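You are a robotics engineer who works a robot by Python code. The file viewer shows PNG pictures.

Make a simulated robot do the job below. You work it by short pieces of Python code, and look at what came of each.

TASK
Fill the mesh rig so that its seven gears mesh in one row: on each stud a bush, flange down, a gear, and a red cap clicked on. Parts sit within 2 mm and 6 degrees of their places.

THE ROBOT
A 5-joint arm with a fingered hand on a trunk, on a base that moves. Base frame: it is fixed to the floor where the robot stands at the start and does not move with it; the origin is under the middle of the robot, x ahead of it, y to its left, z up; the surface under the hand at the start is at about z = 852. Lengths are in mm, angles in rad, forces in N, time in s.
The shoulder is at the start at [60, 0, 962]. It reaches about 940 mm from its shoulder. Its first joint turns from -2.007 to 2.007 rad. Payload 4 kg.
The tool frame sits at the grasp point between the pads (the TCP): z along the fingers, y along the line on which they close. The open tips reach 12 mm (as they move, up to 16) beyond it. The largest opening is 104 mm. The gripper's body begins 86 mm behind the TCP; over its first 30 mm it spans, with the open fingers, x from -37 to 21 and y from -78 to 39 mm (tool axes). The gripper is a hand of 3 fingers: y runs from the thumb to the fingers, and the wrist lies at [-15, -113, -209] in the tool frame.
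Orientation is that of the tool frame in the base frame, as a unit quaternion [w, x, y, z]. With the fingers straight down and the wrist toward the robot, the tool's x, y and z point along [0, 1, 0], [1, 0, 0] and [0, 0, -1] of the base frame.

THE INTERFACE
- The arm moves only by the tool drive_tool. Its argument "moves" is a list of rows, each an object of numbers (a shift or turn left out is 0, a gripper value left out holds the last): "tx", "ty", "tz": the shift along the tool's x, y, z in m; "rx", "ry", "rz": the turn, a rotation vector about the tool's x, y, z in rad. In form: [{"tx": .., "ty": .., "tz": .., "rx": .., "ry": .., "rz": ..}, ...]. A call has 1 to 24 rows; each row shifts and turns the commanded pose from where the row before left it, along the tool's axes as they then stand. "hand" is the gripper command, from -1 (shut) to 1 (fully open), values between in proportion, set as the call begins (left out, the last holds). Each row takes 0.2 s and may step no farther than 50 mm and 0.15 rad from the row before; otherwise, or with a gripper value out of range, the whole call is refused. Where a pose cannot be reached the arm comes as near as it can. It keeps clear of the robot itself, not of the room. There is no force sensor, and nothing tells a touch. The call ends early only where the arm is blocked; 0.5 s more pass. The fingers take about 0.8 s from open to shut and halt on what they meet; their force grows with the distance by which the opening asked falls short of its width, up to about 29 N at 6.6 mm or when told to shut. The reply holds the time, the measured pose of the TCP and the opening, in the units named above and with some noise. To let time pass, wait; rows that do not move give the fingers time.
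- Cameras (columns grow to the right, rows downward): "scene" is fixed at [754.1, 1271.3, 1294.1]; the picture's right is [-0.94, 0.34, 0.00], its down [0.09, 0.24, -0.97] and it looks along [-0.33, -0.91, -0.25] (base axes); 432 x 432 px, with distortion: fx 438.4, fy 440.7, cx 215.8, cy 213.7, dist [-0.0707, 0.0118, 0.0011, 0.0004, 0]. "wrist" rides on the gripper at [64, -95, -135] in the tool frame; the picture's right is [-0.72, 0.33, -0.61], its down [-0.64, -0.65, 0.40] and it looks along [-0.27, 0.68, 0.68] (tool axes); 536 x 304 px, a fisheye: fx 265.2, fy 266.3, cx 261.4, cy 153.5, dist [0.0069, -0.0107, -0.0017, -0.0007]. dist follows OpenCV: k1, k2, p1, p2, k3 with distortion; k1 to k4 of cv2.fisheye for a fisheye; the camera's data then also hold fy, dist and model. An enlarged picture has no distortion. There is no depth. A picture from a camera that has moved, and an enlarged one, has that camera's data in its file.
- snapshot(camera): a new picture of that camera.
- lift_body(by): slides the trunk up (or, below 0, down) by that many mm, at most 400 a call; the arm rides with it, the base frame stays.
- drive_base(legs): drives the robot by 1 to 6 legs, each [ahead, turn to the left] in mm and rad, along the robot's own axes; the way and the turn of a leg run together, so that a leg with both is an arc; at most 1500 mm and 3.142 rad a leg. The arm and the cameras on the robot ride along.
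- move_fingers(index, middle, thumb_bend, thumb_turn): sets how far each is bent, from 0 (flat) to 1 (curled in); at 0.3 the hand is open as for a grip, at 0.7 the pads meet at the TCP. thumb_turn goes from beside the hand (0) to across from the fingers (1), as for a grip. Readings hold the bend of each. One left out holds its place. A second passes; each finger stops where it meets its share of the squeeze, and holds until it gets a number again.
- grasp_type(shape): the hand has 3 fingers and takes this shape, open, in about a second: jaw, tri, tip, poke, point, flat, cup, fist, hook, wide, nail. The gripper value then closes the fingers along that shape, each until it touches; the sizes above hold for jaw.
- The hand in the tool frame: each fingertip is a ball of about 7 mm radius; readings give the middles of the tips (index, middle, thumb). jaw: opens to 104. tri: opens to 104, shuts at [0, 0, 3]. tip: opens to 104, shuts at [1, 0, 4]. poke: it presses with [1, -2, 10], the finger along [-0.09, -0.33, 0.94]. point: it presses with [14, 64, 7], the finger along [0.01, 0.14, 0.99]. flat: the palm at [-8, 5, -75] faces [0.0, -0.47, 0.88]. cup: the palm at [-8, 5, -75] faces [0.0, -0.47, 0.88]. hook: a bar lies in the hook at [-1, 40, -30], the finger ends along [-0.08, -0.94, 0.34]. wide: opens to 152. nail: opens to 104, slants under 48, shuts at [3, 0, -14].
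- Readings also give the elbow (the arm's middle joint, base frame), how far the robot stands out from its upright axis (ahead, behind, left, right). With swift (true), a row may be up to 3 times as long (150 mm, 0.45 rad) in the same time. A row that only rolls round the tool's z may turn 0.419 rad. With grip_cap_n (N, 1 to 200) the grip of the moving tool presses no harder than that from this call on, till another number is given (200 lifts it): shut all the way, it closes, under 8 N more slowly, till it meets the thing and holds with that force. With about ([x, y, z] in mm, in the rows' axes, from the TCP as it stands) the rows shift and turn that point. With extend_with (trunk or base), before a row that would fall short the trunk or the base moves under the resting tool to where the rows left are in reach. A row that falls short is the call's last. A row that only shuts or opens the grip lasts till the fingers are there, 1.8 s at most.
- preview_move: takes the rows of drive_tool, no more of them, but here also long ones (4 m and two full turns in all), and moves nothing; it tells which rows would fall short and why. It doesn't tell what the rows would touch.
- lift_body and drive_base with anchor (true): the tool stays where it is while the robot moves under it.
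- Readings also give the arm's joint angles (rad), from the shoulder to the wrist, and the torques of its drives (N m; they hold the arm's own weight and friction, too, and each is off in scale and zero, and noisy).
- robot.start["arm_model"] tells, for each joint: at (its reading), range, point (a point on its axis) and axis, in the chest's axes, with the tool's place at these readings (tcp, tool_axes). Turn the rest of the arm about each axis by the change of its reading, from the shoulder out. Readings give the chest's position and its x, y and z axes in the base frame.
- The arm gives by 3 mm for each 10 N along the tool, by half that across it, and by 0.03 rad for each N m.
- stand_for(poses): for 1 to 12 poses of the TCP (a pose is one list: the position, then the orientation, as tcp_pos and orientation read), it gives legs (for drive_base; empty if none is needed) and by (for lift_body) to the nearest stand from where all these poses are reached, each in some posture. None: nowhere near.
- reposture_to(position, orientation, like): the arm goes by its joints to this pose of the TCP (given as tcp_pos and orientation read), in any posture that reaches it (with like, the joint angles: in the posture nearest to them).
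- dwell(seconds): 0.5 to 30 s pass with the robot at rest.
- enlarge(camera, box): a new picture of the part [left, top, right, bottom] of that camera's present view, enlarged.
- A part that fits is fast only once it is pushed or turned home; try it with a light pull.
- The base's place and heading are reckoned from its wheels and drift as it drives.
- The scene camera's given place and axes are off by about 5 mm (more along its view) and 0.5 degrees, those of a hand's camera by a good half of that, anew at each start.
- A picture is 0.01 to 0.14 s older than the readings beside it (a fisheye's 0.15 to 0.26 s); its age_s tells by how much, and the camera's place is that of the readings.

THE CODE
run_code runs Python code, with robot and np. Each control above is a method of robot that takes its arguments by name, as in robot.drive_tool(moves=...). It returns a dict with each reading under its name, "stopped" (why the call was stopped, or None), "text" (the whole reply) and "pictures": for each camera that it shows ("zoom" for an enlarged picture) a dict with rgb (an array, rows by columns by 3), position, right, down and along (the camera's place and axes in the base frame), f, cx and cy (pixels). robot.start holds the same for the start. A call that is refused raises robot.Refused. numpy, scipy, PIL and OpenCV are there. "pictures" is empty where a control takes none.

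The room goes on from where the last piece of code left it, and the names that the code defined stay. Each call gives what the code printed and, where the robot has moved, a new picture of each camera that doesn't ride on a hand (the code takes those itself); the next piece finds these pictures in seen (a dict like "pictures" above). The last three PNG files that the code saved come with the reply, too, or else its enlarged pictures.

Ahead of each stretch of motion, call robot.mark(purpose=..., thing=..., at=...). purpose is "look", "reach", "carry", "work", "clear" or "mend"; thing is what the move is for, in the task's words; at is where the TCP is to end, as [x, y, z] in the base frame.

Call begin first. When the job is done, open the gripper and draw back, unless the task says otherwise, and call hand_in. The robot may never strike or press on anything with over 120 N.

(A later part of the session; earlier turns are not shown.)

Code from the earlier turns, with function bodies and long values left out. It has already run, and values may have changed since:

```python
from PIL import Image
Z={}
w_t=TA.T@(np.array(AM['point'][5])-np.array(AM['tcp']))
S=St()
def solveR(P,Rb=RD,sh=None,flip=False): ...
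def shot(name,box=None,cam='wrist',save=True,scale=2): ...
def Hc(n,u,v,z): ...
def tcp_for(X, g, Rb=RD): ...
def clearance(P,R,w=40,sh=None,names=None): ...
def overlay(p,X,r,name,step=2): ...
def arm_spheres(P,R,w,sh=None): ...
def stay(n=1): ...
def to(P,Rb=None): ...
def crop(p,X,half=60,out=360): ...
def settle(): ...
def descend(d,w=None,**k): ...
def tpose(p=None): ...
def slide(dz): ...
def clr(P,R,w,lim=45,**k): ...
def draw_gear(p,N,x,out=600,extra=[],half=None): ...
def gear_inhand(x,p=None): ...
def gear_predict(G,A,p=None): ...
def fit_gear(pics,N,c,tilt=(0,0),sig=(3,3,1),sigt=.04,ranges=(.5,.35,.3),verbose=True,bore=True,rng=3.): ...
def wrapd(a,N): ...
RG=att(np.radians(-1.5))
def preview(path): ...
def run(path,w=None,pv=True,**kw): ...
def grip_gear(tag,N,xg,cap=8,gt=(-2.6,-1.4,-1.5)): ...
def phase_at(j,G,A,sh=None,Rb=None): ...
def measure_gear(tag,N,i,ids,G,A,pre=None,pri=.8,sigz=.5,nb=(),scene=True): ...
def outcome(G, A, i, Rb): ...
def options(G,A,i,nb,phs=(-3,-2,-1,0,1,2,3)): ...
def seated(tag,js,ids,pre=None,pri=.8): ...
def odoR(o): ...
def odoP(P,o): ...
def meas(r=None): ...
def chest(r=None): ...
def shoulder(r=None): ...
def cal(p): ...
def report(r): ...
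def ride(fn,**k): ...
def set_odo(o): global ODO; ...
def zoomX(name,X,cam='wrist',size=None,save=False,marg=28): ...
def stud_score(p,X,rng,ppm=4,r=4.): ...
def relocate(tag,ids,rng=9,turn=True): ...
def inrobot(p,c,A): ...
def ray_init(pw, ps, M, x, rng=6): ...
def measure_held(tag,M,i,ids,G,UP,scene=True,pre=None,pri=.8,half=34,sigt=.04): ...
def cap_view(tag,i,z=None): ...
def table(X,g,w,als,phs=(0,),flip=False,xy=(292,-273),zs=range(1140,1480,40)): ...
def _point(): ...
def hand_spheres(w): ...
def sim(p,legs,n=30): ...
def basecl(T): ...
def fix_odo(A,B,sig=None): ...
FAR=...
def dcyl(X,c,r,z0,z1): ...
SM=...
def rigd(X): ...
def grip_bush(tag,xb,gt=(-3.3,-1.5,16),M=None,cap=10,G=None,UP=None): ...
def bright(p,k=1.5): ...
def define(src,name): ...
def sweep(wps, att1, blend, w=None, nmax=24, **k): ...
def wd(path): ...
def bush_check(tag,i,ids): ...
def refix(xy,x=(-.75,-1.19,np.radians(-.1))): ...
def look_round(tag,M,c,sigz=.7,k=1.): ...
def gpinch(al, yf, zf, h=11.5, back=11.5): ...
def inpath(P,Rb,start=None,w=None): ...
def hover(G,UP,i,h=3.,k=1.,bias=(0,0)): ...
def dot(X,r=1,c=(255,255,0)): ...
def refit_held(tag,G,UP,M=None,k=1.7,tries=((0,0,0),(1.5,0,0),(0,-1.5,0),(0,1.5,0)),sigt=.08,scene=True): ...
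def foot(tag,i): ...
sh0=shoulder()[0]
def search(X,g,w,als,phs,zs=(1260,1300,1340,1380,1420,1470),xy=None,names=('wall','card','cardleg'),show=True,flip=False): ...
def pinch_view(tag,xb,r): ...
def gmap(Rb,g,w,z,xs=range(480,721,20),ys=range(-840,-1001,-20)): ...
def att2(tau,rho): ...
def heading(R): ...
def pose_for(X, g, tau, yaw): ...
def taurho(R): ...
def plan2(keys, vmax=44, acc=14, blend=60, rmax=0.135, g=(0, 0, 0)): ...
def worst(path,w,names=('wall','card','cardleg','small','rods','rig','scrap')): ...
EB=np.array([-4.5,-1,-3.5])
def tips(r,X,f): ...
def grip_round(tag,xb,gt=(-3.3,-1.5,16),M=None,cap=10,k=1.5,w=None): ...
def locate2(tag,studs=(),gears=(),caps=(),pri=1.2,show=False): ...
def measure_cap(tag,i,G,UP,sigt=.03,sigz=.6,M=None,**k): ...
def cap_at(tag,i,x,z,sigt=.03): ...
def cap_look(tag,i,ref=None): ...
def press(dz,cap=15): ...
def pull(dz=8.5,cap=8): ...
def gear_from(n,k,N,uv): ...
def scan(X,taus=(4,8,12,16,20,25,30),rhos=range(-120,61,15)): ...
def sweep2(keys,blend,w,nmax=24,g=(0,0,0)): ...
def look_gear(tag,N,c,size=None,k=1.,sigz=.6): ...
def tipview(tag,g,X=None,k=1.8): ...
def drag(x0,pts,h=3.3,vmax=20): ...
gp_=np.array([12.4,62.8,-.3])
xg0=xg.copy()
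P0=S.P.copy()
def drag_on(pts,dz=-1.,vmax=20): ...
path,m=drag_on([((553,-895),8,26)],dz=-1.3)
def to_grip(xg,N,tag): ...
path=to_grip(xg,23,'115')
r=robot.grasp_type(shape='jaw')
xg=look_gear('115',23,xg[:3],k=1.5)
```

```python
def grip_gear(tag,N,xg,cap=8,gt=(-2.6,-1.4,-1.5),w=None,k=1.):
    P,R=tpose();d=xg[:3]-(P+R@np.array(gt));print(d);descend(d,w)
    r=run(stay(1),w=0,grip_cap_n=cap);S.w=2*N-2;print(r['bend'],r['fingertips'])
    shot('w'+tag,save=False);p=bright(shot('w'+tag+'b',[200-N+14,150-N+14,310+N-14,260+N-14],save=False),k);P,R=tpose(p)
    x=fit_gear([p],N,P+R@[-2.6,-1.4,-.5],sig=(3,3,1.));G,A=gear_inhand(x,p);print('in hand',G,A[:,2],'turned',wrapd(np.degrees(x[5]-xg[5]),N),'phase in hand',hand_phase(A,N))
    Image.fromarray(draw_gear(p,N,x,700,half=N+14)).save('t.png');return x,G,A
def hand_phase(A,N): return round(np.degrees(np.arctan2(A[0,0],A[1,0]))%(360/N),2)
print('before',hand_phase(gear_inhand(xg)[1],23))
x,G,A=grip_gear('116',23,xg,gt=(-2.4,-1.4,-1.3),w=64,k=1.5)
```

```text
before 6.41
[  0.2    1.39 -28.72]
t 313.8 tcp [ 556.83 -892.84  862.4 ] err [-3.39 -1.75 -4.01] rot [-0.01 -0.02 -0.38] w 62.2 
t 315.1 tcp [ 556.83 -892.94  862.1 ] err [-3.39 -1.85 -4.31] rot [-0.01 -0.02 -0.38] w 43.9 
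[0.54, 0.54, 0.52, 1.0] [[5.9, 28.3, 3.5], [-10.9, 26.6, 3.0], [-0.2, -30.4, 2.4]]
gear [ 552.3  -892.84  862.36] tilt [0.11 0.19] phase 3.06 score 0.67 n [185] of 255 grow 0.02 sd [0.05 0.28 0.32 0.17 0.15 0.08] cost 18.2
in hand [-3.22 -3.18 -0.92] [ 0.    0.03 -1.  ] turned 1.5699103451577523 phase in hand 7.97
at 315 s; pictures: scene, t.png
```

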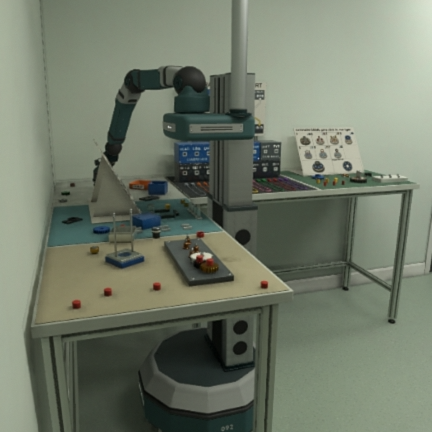

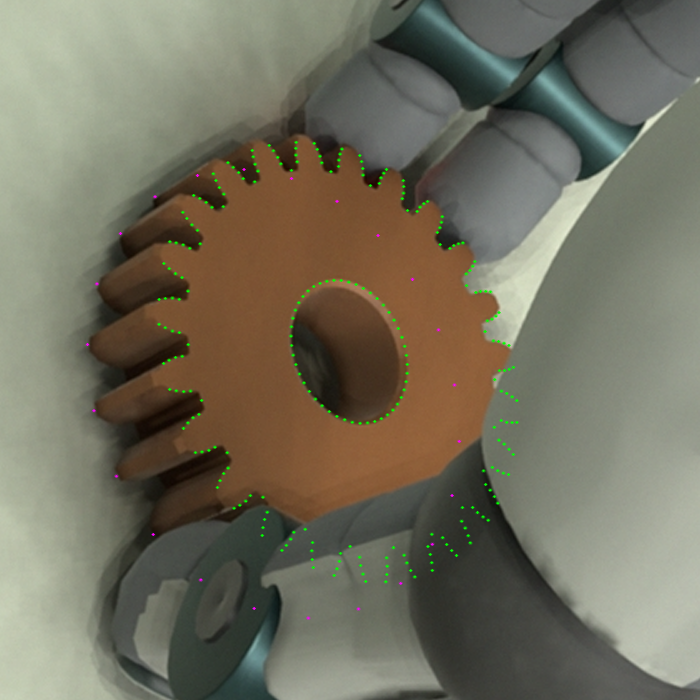

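```python
for k,c in dict(cap2=(303,388),cap3=(549,314),cap4=(662,306),cap5=(735,346),cap6=(553,-202.5)).items(): SM[k]=(c,9,866)
SM['blue']=((625.3,-193.7),28,865)
for X in((660,243),(650,240),(545,232),(550,240)):
    P=tcp_for([*X,864.6],G,RG);R=solveR(P,RG);print(X,clr(P,R,60,lim=60),round(np.linalg.norm(P+R@w_t-sh0)),round(heading(R),1))
STG={'brown':(660,245),'green':(548,236)}
def stage_path(X,G,N):
    P=tcp_for([*X,864.6+12],G,RG)-np.array([0,0,-4.5])
    path,kw=sweep([S.P+[0,0,150],[610,-800,1240],[700,-450,1232],[708,-140,1210],[P[0]+6,P[1]-6,1075],P],RG,[90,140,160,200,110])
    print(wd(path),worst(path,2*N),preview(path));return path,kw,P
path,kw,P=stage_path(STG['brown'],G,23)
```

```text
(660, 243) {'rods': 20, 'jig': 53, 'small': 12} 588 53.1
(650, 240) {'rods': 18, 'jig': 48, 'small': 11} 581 53.6
(545, 232) {'rods': 47, 'small': 24} 527 61.7
(550, 240) {'rods': 50, 'small': 18} 536 61.6
rows 24 vmax 78 {'card': 21, 'rods': 33, 'small': 17}
312 {'wall': 44, 'card': 21, 'rods': 33, 'small': 17} True
at 315 s; pictures: scene
```

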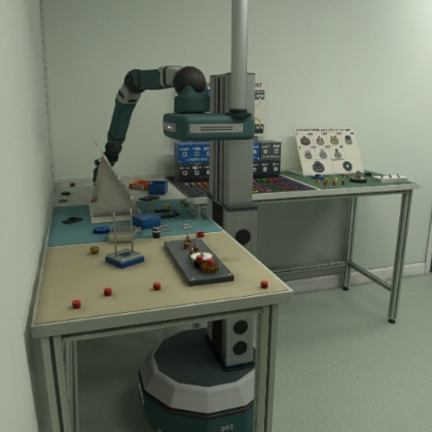

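```python
def stage_path(X,G,N,out=(4,-26)):
    P=tcp_for([*X,864.6+12],G,RG)-np.array([0,0,-4.5])
    path,kw=sweep([S.P+[*out,140],[612,-815,1245],[700,-450,1232],[708,-140,1210],[P[0]+6,P[1]+2,1075],P],RG,[90,130,160,200,110])
    print(wd(path),worst(path,2*N),preview(path));return path,kw,P
path,kw,P=stage_path(STG['brown'],G,23);assert worst(path,46)['card']>=30
robot.mark(purpose='carry',thing='gear',at=[*map(float,P[:2]),864.])
run(path,**kw);r=settle()
def gear_held(tag,N,G,A,k=1.):
    shot('w'+tag,save=False);p=bright(shot('w'+tag+'b',[200-N+14,150-N+14,310+N-14,260+N-14],save=False),k);c,t,ph=gear_predict(G,A,p)
    x=fit_gear([p],N,c,t,sig=(3,3,.6),sigt=.06);g,a=gear_inhand(x,p);print('in hand',g,a[:,2],'phase',hand_phase(a,N));s=zoomX('s'+tag,x[:3],'scene')
    Image.fromarray(np.hstack([draw_gear(q,N,x,600,half=N+20) for q in(p,s)])).save('t.png');return x,g,a
x,G,A=gear_held('117',23,G,A)
```

```text
rows 24 vmax 78 {'card': 33, 'rods': 33, 'small': 17}
313 {'wall': 44, 'card': 33, 'rods': 33, 'small': 17} True
t 320.3 tcp [660.75 245.87 879.6 ] err [ 1.42 -3.63 -0.66] rot [-0.05 -0.34  0.15] w 41.7 
t 320.8 tcp [660.65 245.87 879.6 ] err [ 1.32 -3.63 -0.66] rot [ 0.1  -0.27  0.15] w 41.7 
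gear [662.38 242.79 878.16] tilt [ 0.27 -0.05] phase 14.8 score 0.54 n [161] of 255 grow 0.02 sd [0.27 0.11 0.31 0.16 0.17 0.08] cost 13.0
in hand [-4.15 -1.72 -1.16] [-0.01  0.03 -1.  ] phase 8.51
at 321 s; pictures: scene, t.png
```

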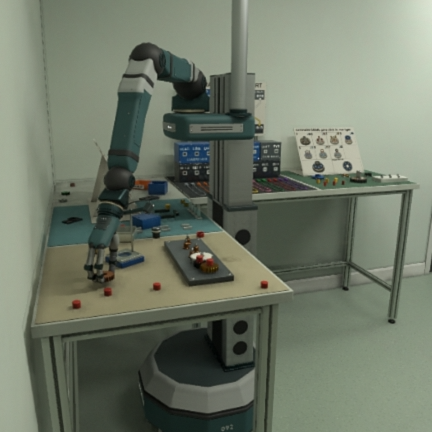

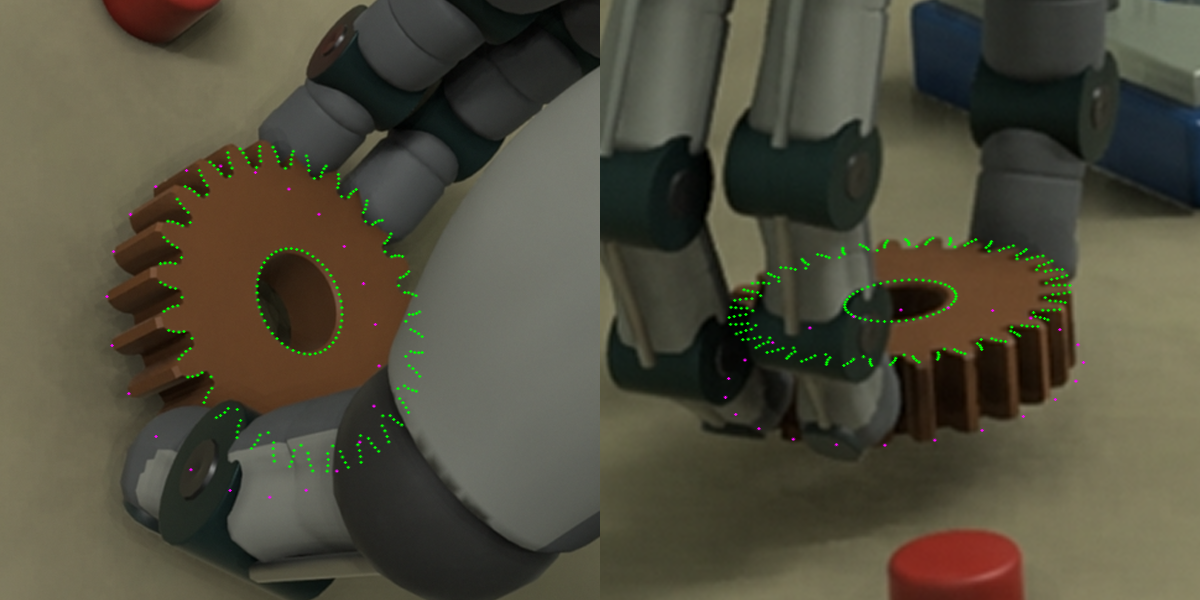

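```python
r=slide(12.3);print(r['joint torques'])
robot.mark(purpose='clear',thing='gear',at=[*map(float,S.P[:2]),920.])
run(stay(1),w=58);xs_=look_gear('118',23,np.r_[x[:2],864.6]);STG['brown']=xs_.copy();SM['brown']=(xs_[:2],25,865)
print(Hc('w110',174,108,863.3),Hc('w109',317,24,863.3),Hc('w109',100,251,863.3))
SM.pop('green',None);gp_=np.array([12.6,62.3,-.2]);t0_,r0_=taurho(S.R)
Rb=att2(12.5,0);P=tcp_for([*FAR['green'],863.2+26],gp_,Rb)-EB;print(P)
path,kw=sweep2([(S.P+[0,6,190],t0_,r0_),([690,20,1200],32,0),([680,-350,1235],20,0),([680,-700,1225],14,0),(P+[0,0,150],12.5,0),(P,12.5,0)],[90,160,160,130,100],30)
print([round(min(clearance(p,r_,58,None,('wall','card')).values())) for p,r_,_ in path],worst(path[-4:],'point'),preview(path))
```

```text
t 321.7 tcp [661.37 247.26 865.6 ] err [ 2.04 -2.24 -2.36] rot [ 0.1  -0.27  0.18] w 41.6 
[0.28, -22.46, -0.57, -2.7, 0.2, -0.62, 0.12]
t 322.9 tcp [661.27 247.26 865.6 ] err [ 1.94 -2.23 -2.36] rot [ 0.1  -0.27  0.18] w 60.8 
gear [664.3  243.61 864.65] tilt [-0.01 -0.02] phase 14.8 score 0.64 n [185] of 255 grow 0.02 sd [0.24 0.09 0.27 0.09 0.09 0.06] cost 13.8
rel [-4.23 -1.71 -0.89]
[ 717.69 -858.77  863.3 ] [ 719.72 -857.26  863.3 ] [ 735.25 -710.01  863.3 ]
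[ 681.88 -817.35  918.22]
rows 24 vmax 72 wd 355 680 {'wall': 49, 'card': 53, 'rods': 36, 'small': 8}
[124, 124, 124, 120, 109, 95, 82, 72, 65, 60, 57, 56, 56, 58, 57, 55, 54, 52, 51, 50, 49, 49, 49, 49] {'wall': 46, 'card': 53} True
at 323 s; pictures: scene, t.png
```

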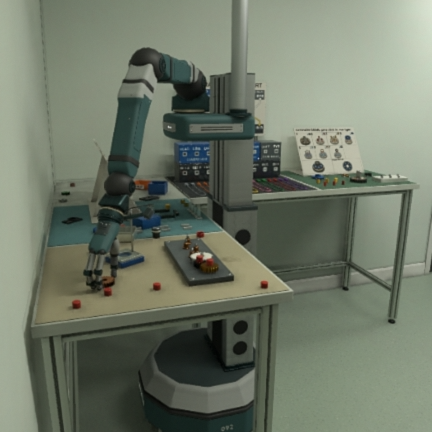

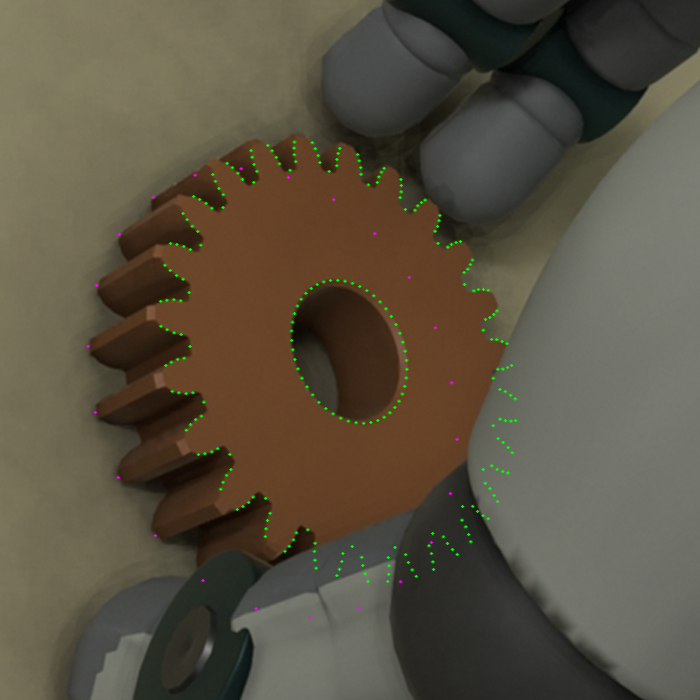

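```python
FAR['green']=(719.3,-858.);Rb=att2(13.3,0);P=tcp_for([*FAR['green'],863.2+24],gp_,Rb)-EB
path,kw=sweep2([(S.P+[0,6,190],t0_,r0_),([690,20,1200],32,0),([680,-350,1235],20,0),([680,-700,1225],14,0),(P+[0,0,150],13.3,0),(P,13.3,0)],[90,160,160,130,100],58)
robot.mark(purpose='reach',thing='gear',at=[*map(float,P[:2]),890.])
run(path,**kw);r=robot.grasp_type(shape='point');report(r);S.w='point';print(r['fingertips'][0]);r=settle();print(r['bend'],r['fingertips'])
xg=look_gear('119',18,[*FAR['green'],863.2],k=1.5);tips(r,xg[:3],np.array([0,-1.,0]))
shot('s119',cam='scene',save=False);p=shot('s119a',[30,90,150,210],'scene',save=False);overlay(p,*arm_spheres(*meas(),S.w),'t2')
```

```text
rows 24 vmax 72 wd 355 677 {'wall': 50, 'card': 50, 'rods': 36, 'small': 11}
t 328.1 tcp [ 677.93 -819.16  911.  ] err [-3.09 -2.13 -4.43] rot [ 0.01  0.19 -0.04] w 58.4 
t 329.7 tcp [ 677.82 -819.25  911.2 ] err [-3.19 -2.23 -4.23] rot [-0.1   0.07 -0.2 ] w 0.1 
[14.2, 65.9, -1.5]
t 330.2 tcp [ 677.82 -819.25  911.2 ] err [-3.19 -2.23 -4.23] rot [-0.1   0.07 -0.2 ] w 96.1 
[0.29, 1.0, 0.99, 0.87] [[13.1, 61.8, 0.2], [-9.3, -7.1, -58.0], [17.9, 31.4, -27.2]]
gear [ 719.76 -859.29  863.11] tilt [0.01 0.01] phase 0.6 score 0.62 n [133] of 210 grow 0.03 sd [0.04 0.22 0.45 0.11 0.11 0.09] cost 13.7
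rel [13.4  69.24 20.92]
index ahead 1.4 left 0.6 up 22.0
middle ahead -18.7 left -40.5 up 102.9
thumb ahead -15.3 left -5.1 up 59.2
at 330 s; pictures: scene, t.png, t2.png
```

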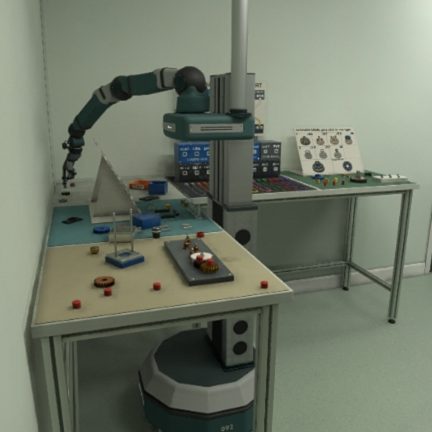

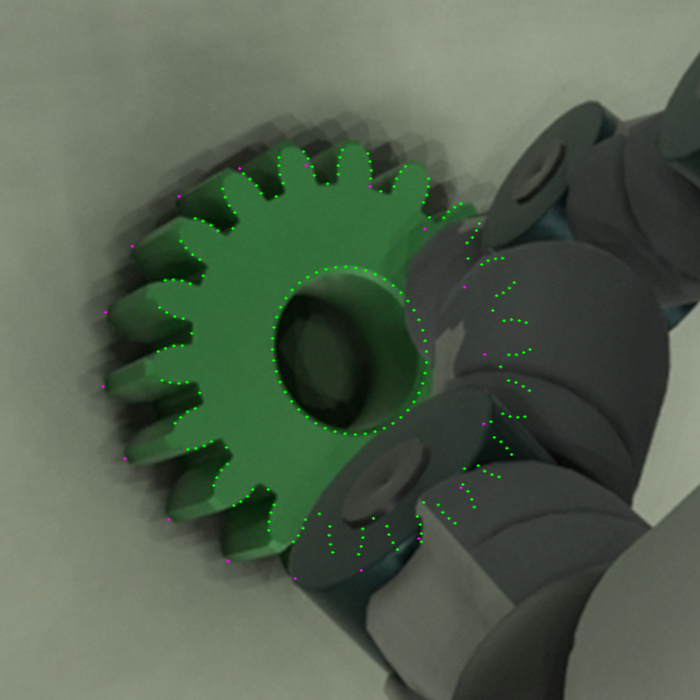

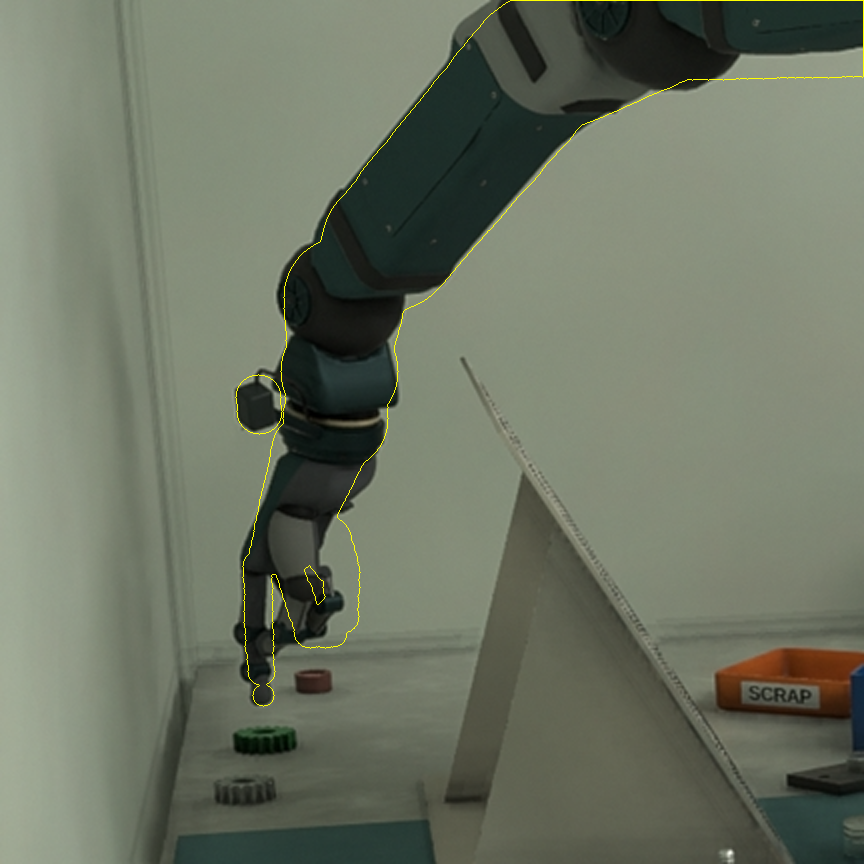

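```python
gp_=np.array([12.4,62.2,0.]);P,R=tpose();d=xg[:3]+[0,0,.3]-(P+R@gp_);print(d,np.linalg.norm(S.P+d+S.R@w_t-sh0),clr(P+d,R,'point'))
robot.mark(purpose='work',thing='gear',at=[575.,-865.,890.])
descend(d);r=settle();print(r['fingertips'][0],r['joint torques']);xg=look_gear('120',18,xg[:3],k=1.5);tips(r,xg[:3],np.array([0,-1.,0]))
s=bright(zoomX('s120',xg[:3],'scene'),1.5);Image.fromarray(crop(s,xg[:3],50,600)).save('t2.png')
path,m=drag_on([((660,-885),13,0),((597,-917),13,0)],dz=-.5)
```

```text
[ -0.28   2.12 -21.69] 682.2208579838592 {'card': 26}
t 331.3 tcp [ 677.95 -816.96  889.3 ] err [-2.79 -2.06 -4.44] rot [ 0.18  0.01 -0.2 ] w 96.1 
t 331.8 tcp [ 678.06 -816.86  889.4 ] err [-2.68 -1.96 -4.34] rot [-0.06  0.03 -0.06] w 96.1 
[13.1, 61.8, 0.2] [0.35, -24.79, 0.13, -4.92, 0.18, -0.25, 0.12]
gear [ 721.02 -858.77  862.74] tilt [ 0.02 -0.  ] phase 0.56 score 0.39 n [93] of 210 grow 0.05 sd [0.05 0.28 0.49 0.11 0.11 0.12] cost 8.5
rel [11.87 62.79  0.71]
index ahead -1.3 left 0.6 up 0.9
middle ahead -21.3 left -40.6 up 81.7
thumb ahead -17.9 left -5.1 up 38.1
11 {'wall': 53, 'card': 26, 'small': 73} 681
at 332 s; pictures: scene, t.png, t2.png
```

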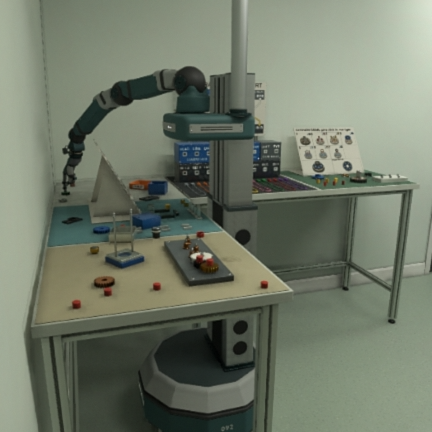

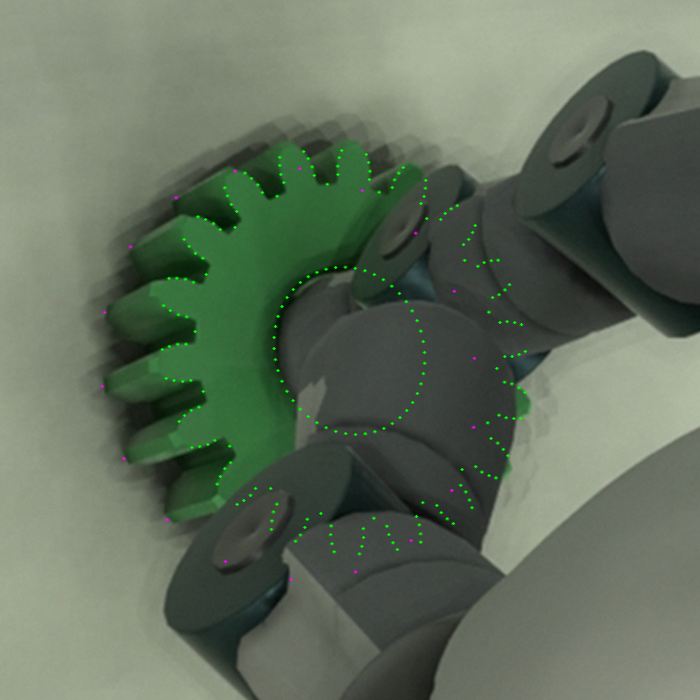

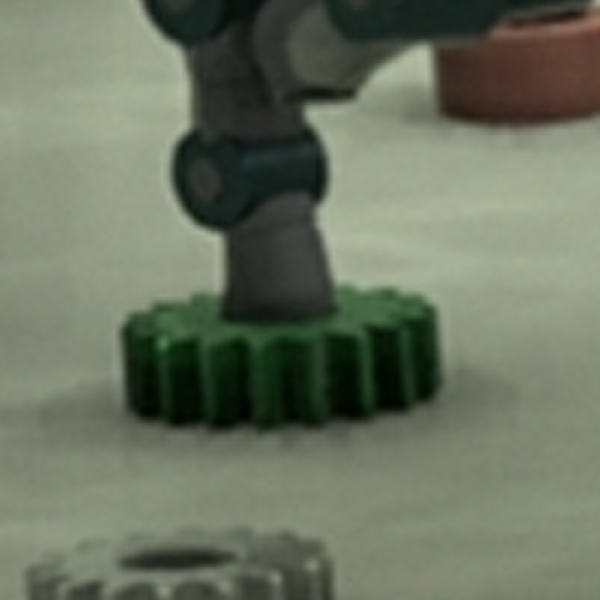

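```python
path,m=drag_on([((650,-888),13,0),((547,-936),13,0)],dz=-.8,vmax=26);assert min(m.values())>20
run(path);r=settle();print(r['fingertips'][0]);xgr=look_gear('121',18,[547,-936,863.],k=1.5);tips(r,xgr[:3],np.array([0,-1.,0]))
SM['green']=(xgr[:2],20,864);SM.pop('grey',None)
Rb=att2(9,0);P=tcp_for([*FAR['grey'],863.2+24],gp_,Rb)-EB;t0_,r0_=taurho(S.R)
path=plan2([(S.P+[2,0,45],t0_,r0_),([662,-822,945],11,0),(P+[-2,-30,18],9,0),(P,9,0)],blend=[32,80,30],acc=16);print(len(path),worst([(p+EB,r_) for p,r_,_ in path],'point'),max(np.linalg.norm(p+r_@w_t-sh0) for p,r_,_ in path))
```

```text
12 {'wall': 53, 'card': 26, 'small': 44} 681
t 334.6 tcp [ 514.74 -884.08  889.2 ] err [-3.69 -1.21 -4.04] rot [-0.18  0.04 -0.19] w 96.1 
t 335.1 tcp [ 514.74 -883.98  889.2 ] err [-3.69 -1.11 -4.04] rot [-0.18  0.04 -0.19] w 96.1 
[13.9, 61.8, -0.8]
gear [ 544.85 -934.94  862.69] tilt [ 0.02 -0.01] phase 14.19 score 0.42 n [104] of 210 grow 0.03 sd [0.05 0.25 0.46 0.11 0.11 0.12] cost 10.7
rel [12.99 61.66  0.28]
index ahead 0.2 left 1.0 up 0.9
middle ahead -29.7 left -34.1 up 81.1
thumb ahead -17.3 left -0.9 up 37.3
10 {'wall': 39, 'card': 45, 'cardleg': 67, 'small': 4} 662.5147852561079
at 335 s; pictures: scene, t.png
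```

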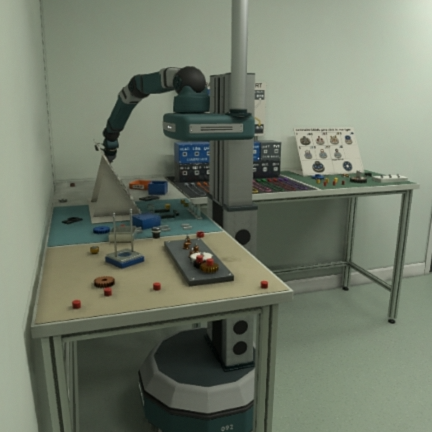

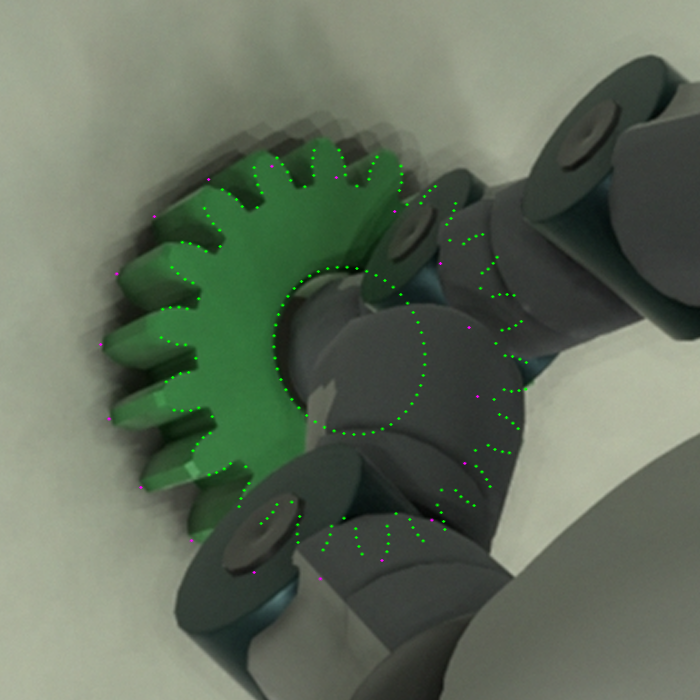

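```python
path=plan2([(S.P+[0,0,52],t0_,r0_),([662,-822,948],11,0),(P+[-2,-30,18],9,0),(P,9,0)],blend=[30,80,30],acc=15)
print(np.round([p+r_@gp_-(S.P+S.R@gp_) for p,r_,_ in path[:4]],1),len(path),worst([(p+EB,r_) for p,r_,_ in path],'point'))
robot.mark(purpose='reach',thing='gear',at=[*map(float,P[:2]),894.])
run(path);r=settle();print(r['fingertips'][0]);shot('w122')
xg=look_gear('122',16,[*FAR['grey'],863.2],k=1.5);tips(r,xg[:3],np.array([0,-1.,0]))
```

```text
[[ 0.  -0.  10. ]
 [ 1.2  0.5 32.7]
 [27.2 12.1 52.1]
 [67.5 30.4 52.4]] 11 {'wall': 39, 'card': 44, 'cardleg': 67, 'small': 3}
t 337.8 tcp [ 690.08 -680.41  917.3 ] err [-3.52 -3.08 -2.48] rot [-0.07 -0.15 -0.36] w 96.1 
t 338.3 tcp [ 690.08 -680.31  917.2 ] err [-3.52 -2.98 -2.58] rot [-0.08 -0.13 -0.47] w 96.1 
[13.9, 61.8, -0.8]
gear [ 735.97 -710.99  863.04] tilt [-0.01  0.  ] phase 16.12 score 0.56 n [107] of 192 grow 0.03 sd [0.05 0.21 0.52 0.11 0.11 0.11] cost 10.4
rel [12.96 71.57 21.68]
index ahead 0.6 left 2.0 up 24.4
middle ahead -8.3 left -38.4 up 107.2
thumb ahead -12.7 left -5.2 up 62.0
at 338 s; pictures: scene, w122.png, t.png
```

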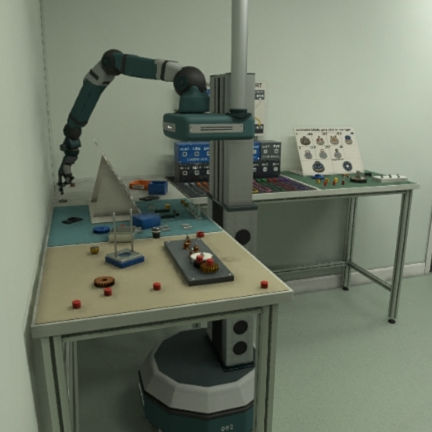

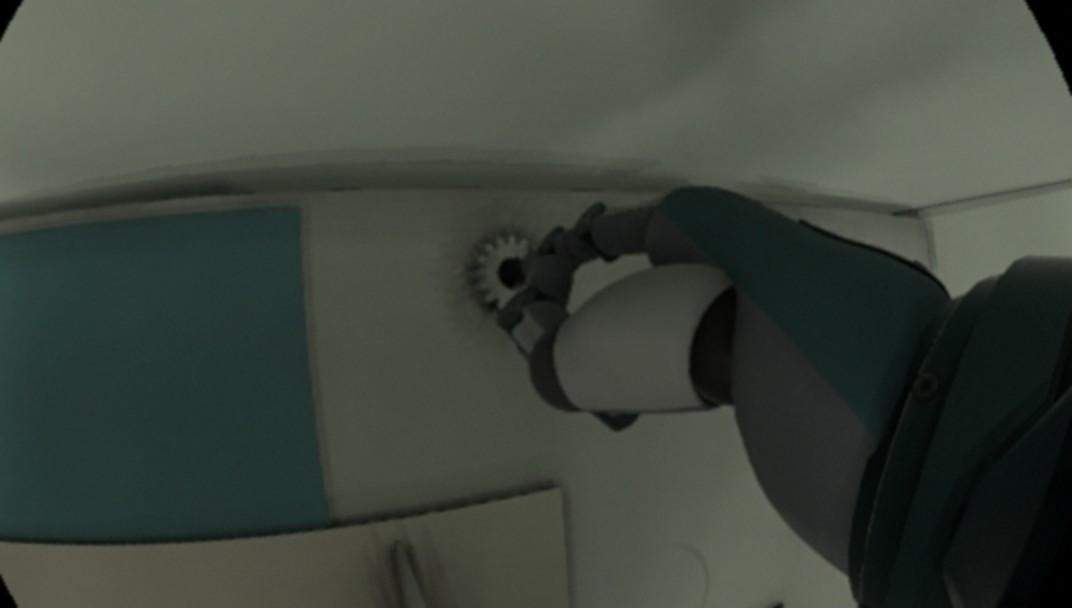

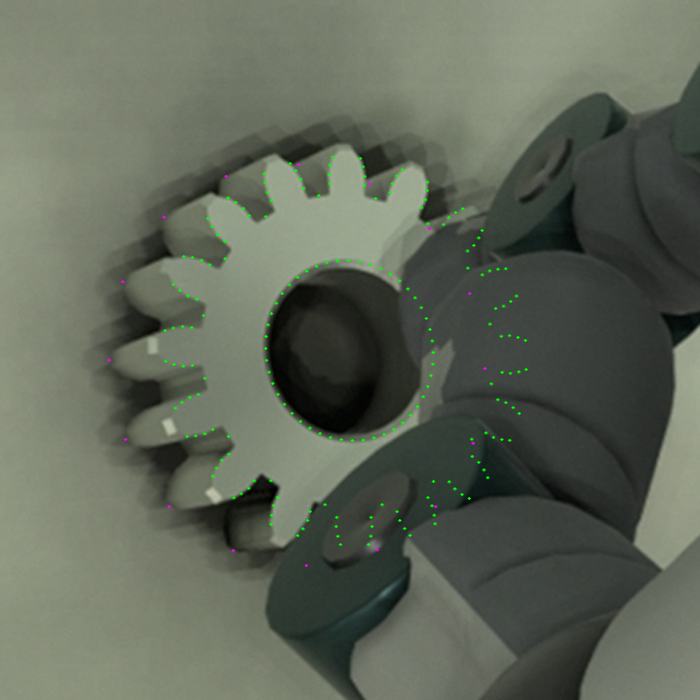

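```python
P,R=tpose();d=xg[:3]+[0,0,1.]-(P+R@gp_);print(d,clr(P+d,R,'point'))
robot.mark(purpose='work',thing='gear',at=[570.,-865.,890.])
descend(d);r=settle();print(r['fingertips'][0],r['joint torques']);xg=look_gear('123',16,xg[:3],k=1.5);tips(r,xg[:3],np.array([0,-1.,0]))
s=bright(zoomX('s123',xg[:3],'scene'),1.5);Image.fromarray(crop(s,xg[:3],50,600)).save('t2.png')
path,m=drag_on([((728,-795),9,0),((690,-858),9.5,0),((603,-914),13,0)],dz=-.5,vmax=28)
```

```text
[ -0.86   1.66 -22.55] {'wall': 39, 'card': 45}
t 339.4 tcp [ 688.32 -677.58  894.  ] err [-4.42 -1.91 -3.22] rot [-0.08 -0.13 -0.52] w 96.1 
t 339.9 tcp [ 688.22 -677.48  894.  ] err [-4.52 -1.81 -3.22] rot [-0.08 -0.13 -0.52] w 96.1 
[13.9, 61.8, -0.8] [0.38, -22.38, 0.01, -3.44, 0.15, -0.18, 0.12]
gear [ 736.3  -710.36  862.7 ] tilt [-0.02  0.  ] phase 16.7 score 0.37 n [110] of 192 grow 0.05 sd [0.06 0.23 0.48 0.11 0.11 0.12] cost 13.5
rel [12.22 64.08  0.52]
index ahead -2.2 left 0.2 up 2.2
middle ahead -11.2 left -40.4 up 84.8
thumb ahead -15.6 left -7.0 up 39.7
15 {'wall': 40, 'card': 29, 'cardleg': 63, 'small': 33} 677
at 340 s; pictures: scene, t.png, t2.png
```

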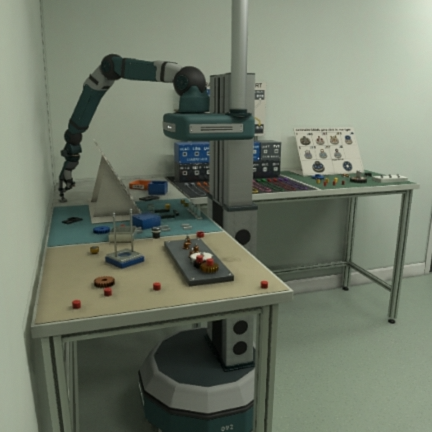

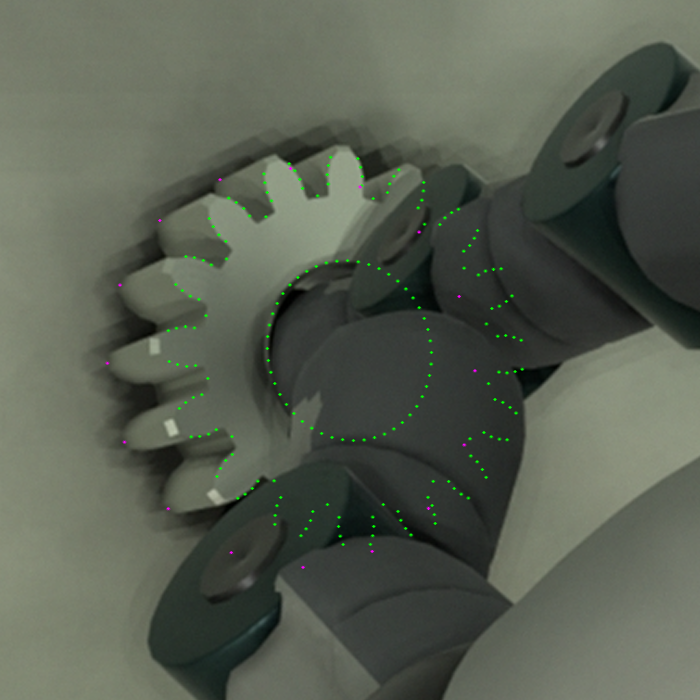

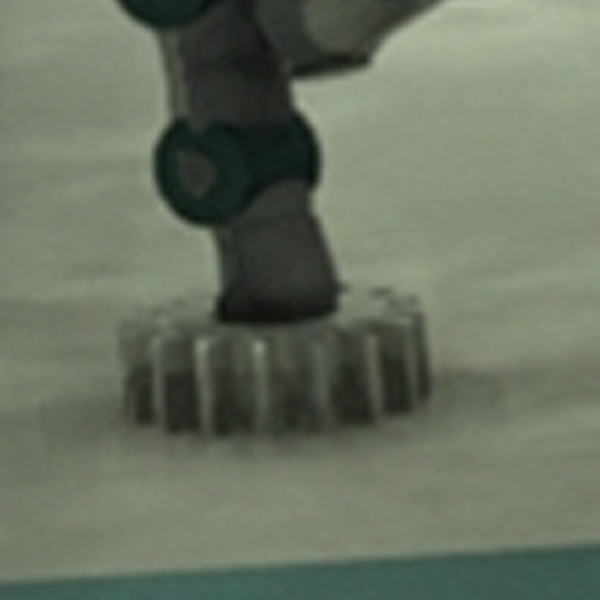

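```python
first=to(S.P+[0,-1,-1.7]);keep=(S.P,S.R,S.Rb)
path,m=drag_on([((728,-795),9,0),((690,-858),9.5,0),((603,-914),13,0)],dz=-1.7,vmax=26)
z=path[-1][0][2]+(path[-1][1]@gp_)[2];path=first+[(p+[0,0,z-(p+r_@gp_)[2]],r_,b) for p,r_,b in path]
run(path);r=settle();xgy=look_gear('124',16,[603,-914,863.],k=1.5);tips(r,xgy[:3],np.array([0,-1.,0]));SM['grey']=(xgy[:2],18,864);SM.pop('green')
path=to_grip(xgr,18,'125');P=path[-1][0];print(clr(P+EB-[0,0,30],path[-1][1],54))
```

```text
15 {'wall': 40, 'card': 28, 'cardleg': 63, 'small': 32} 677
t 343.6 tcp [ 568.29 -865.7   888.3 ] err [-4.12 -0.83 -3.32] rot [ 0.22  0.23 -0.03] w 96.1 
t 344.1 tcp [ 568.2  -865.39  888.4 ] err [-4.21 -0.53 -3.22] rot [ 0.22  0.23 -0.03] w 0.0 
gear [ 603.04 -913.13  863.33] tilt [-0.03  0.01] phase 2.96 score 0.41 n [104] of 192 grow 0.03 sd [0.04 0.25 0.47 0.11 0.11 0.13] cost 10.4
rel [12.67 61.26 -1.21]
index ahead 0.1 left 1.3 up -1.3
middle ahead -26.8 left -36.2 up 79.7
thumb ahead -17.4 left -2.1 up 35.9
6 {'card': 68, 'small': 6} [3, 23, 36, 47, 47, 40] {'small': 37}
{'small': 38}
at 344 s; pictures: scene, t.png
```

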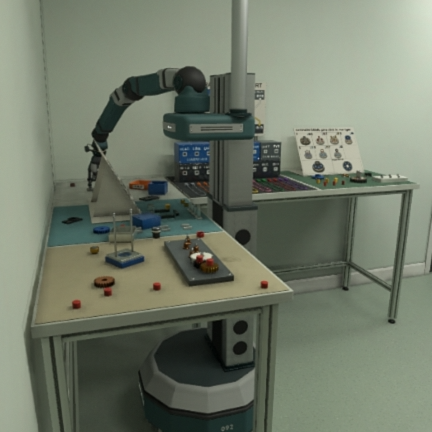

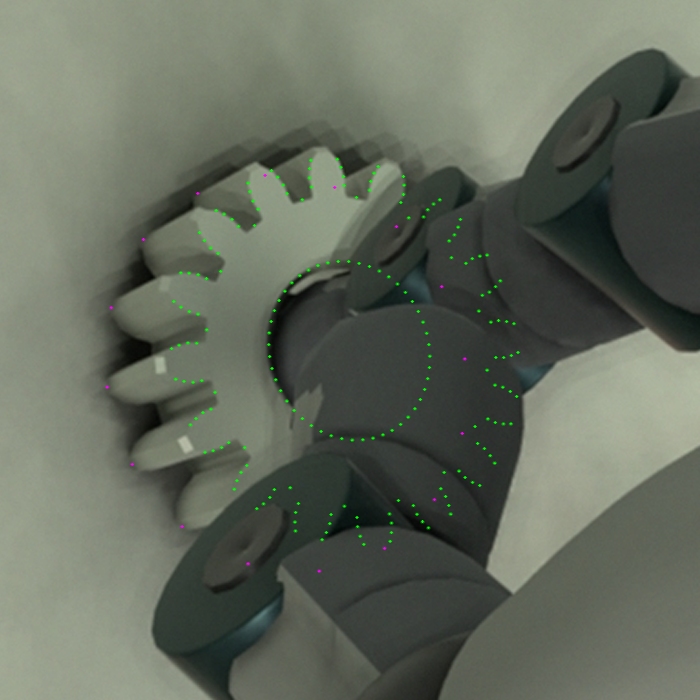

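```python
robot.mark(purpose='reach',thing='gear',at=[*map(float,P[:2]),862.])
run(path);r=robot.grasp_type(shape='jaw');report(r);S.w=104;shot('w125')
xg=look_gear('125',18,xgr[:3],k=1.5);print('phase in hand',hand_phase(gear_inhand(xg)[1],18))
```

```text
t 345.6 tcp [ 547.74 -936.63  892.3 ] err [-4.55 -2.26 -2.93] rot [-0.27  0.14 -0.33] w 0.0 
t 346.5 tcp [ 547.75 -936.23  892.  ] err [-4.54 -1.86 -3.23] rot [-0.02  0.07 -0.22] w 98.3 
gear [ 545.61 -935.22  862.53] tilt [ 0.01 -0.03] phase 14.02 score 0.42 n [109] of 210 grow 0.06 sd [0.07 0.32 0.43 0.11 0.11 0.1 ] cost 10.7
rel [-1.73 -4.73 29.07]
phase in hand 3.38
at 347 s; pictures: scene, w125.png, t.png
```

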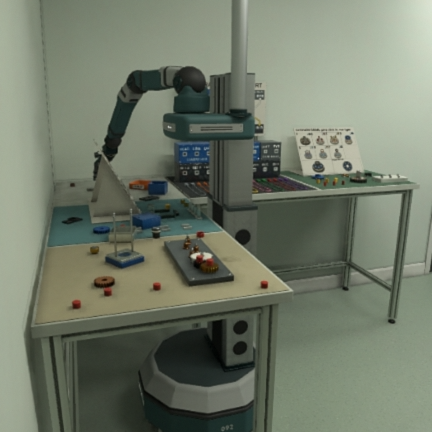

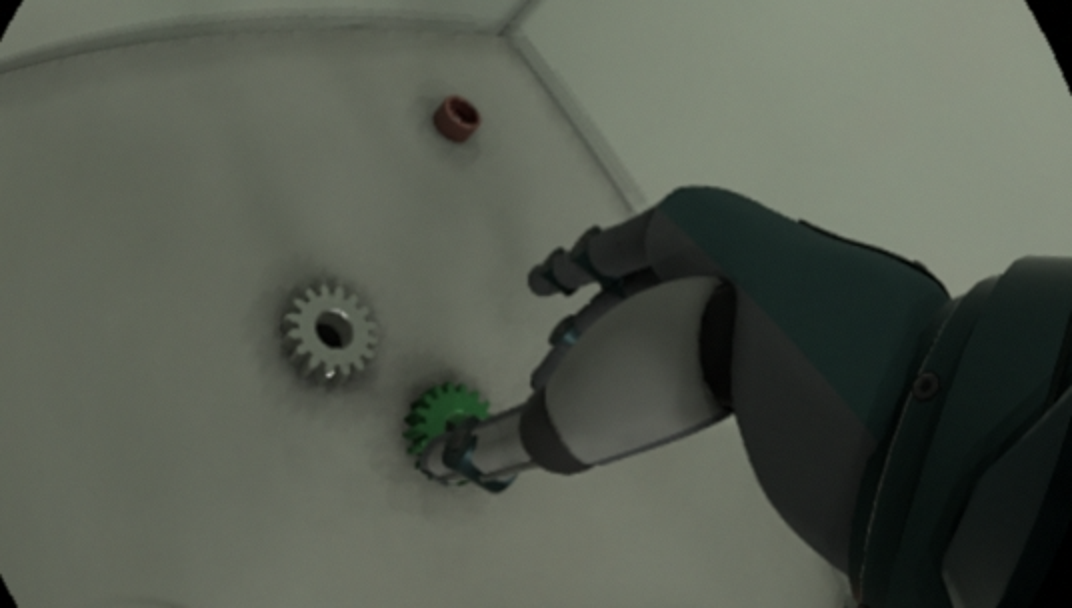

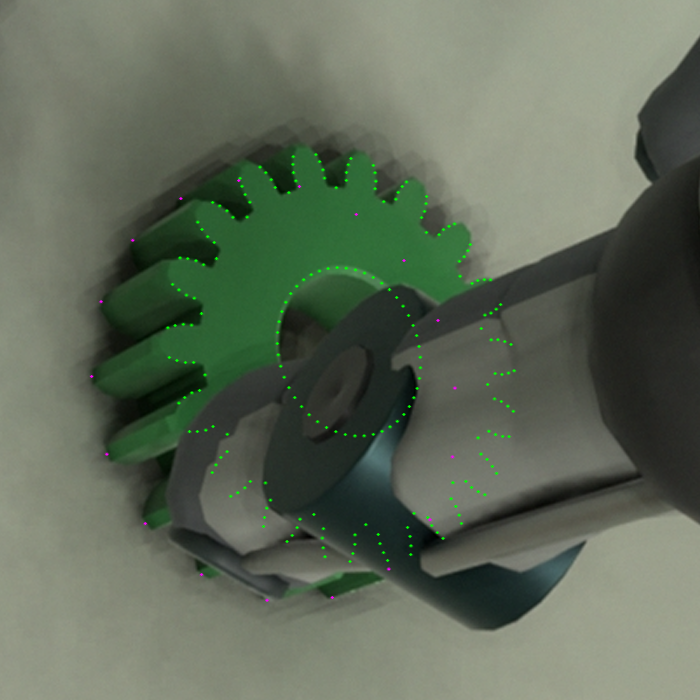

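```python
x,G,A=grip_gear('126',18,xg,gt=(-2.2,-1.4,-1.0),w=56,k=1.5)
path,kw,P=stage_path(STG['green'],G,18,out=(4,-8))
```

```text
[ -0.49   2.38 -30.16]
t 348.0 tcp [ 546.87 -934.42  862.2 ] err [-4.93 -2.43 -2.87] rot [ 0.09  0.09 -0.24] w 56.4 
t 349.5 tcp [ 547.17 -934.42  862.4 ] err [-4.63 -2.43 -2.67] rot [ 0.09  0.09 -0.24] w 29.3 
[0.6, 0.61, 0.54, 1.0] [[5.6, 18.9, 3.5], [-10.7, 18.6, 5.5], [0.5, -30.4, 3.3]]
gear [ 544.92 -931.88  863.66] tilt [-0.76  0.32] phase 3.25 score 0.15 n [74] of 210 grow 0.03 sd [0.13 0.52 0.59 0.39 0.37 0.21] cost 12.1
in hand [-2.15 -4.36 -0.52] [ 0.01  0.02 -1.  ] turned 9.23102588157073 phase in hand 12.53
rows 24 vmax 81 {'small': 32}
311 {'wall': 45, 'card': 62, 'rods': 56, 'small': 33} True
at 350 s; pictures: scene, t.png
```

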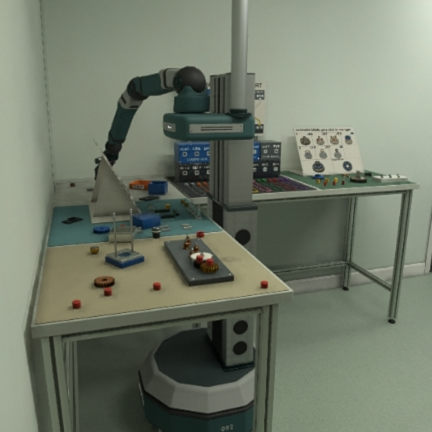

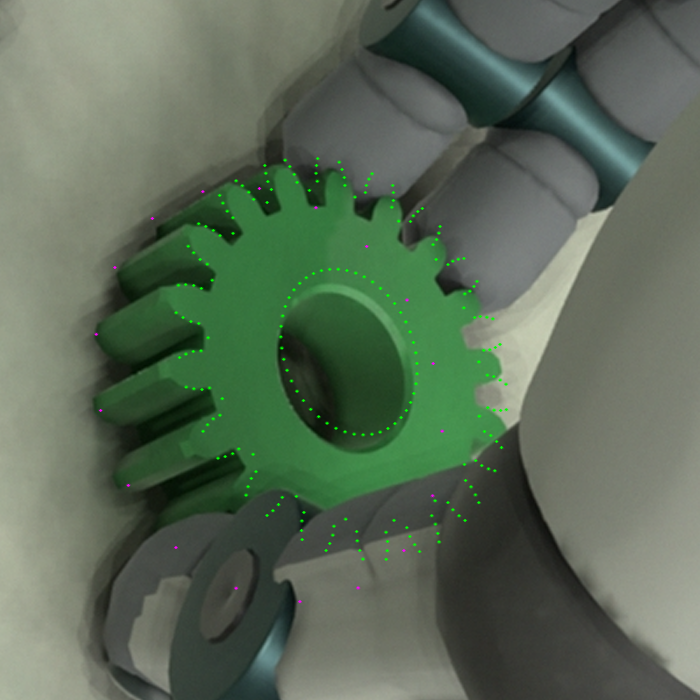

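```python
p=bright(Z['w126b'],1.5);Pt,Rt=tpose(p);x=fit_gear([p],18,Pt+Rt@[-2.4,-6.2,-.3],sig=(3,3,1.));G,A=gear_inhand(x,p);print(G,A[:,2],hand_phase(A,18));Image.fromarray(draw_gear(p,18,x,500,half=30)).save('t2.png')
assert abs(G[2])<2 and A[2,2]<-.995
path,kw,P=stage_path(STG['green'],G,18,out=(4,-8))
robot.mark(purpose='carry',thing='gear',at=[*map(float,P[:2]),864.])
run(path,**kw);r=settle();print(r['fingertips']);x,G,A=gear_held('127',18,G,A)
```

```text
gear [ 544.08 -930.1   864.02] tilt [ 0.21 -0.01] phase 17.96 score 0.67 n [159] of 210 grow 0.01 sd [0.08 0.32 0.37 0.21 0.24 0.12] cost 17.0
[-2.31 -6.32 -0.94] [-0.    0.03 -1.  ] 7.22
rows 24 vmax 81 {'small': 32}
311 {'wall': 45, 'card': 62, 'rods': 57, 'small': 31} True
t 354.8 tcp [547.77 240.58 877.4 ] err [-1.22 -2.09 -2.93] rot [ 0.29  0.06 -0.29] w 29.1 
t 355.3 tcp [547.97 240.47 877.1 ] err [-1.02 -2.2  -3.23] rot [ 0.29  0.06 -0.29] w 29.1 
[[5.9, 17.2, 4.0], [-11.9, 18.0, 3.5], [0.0, -28.0, 3.1]]
gear [549.08 236.35 877.53] tilt [1.3  0.52] phase 9.25 score 0.59 n [149] of 210 grow 0.02 sd [0.29 0.16 0.36 0.21 0.2  0.11] cost 12.5
in hand [-2.46 -4.41 -1.07] [-0.02  0.01 -1.  ] phase 8.0
at 355 s; pictures: scene, t2.png, t.png
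```

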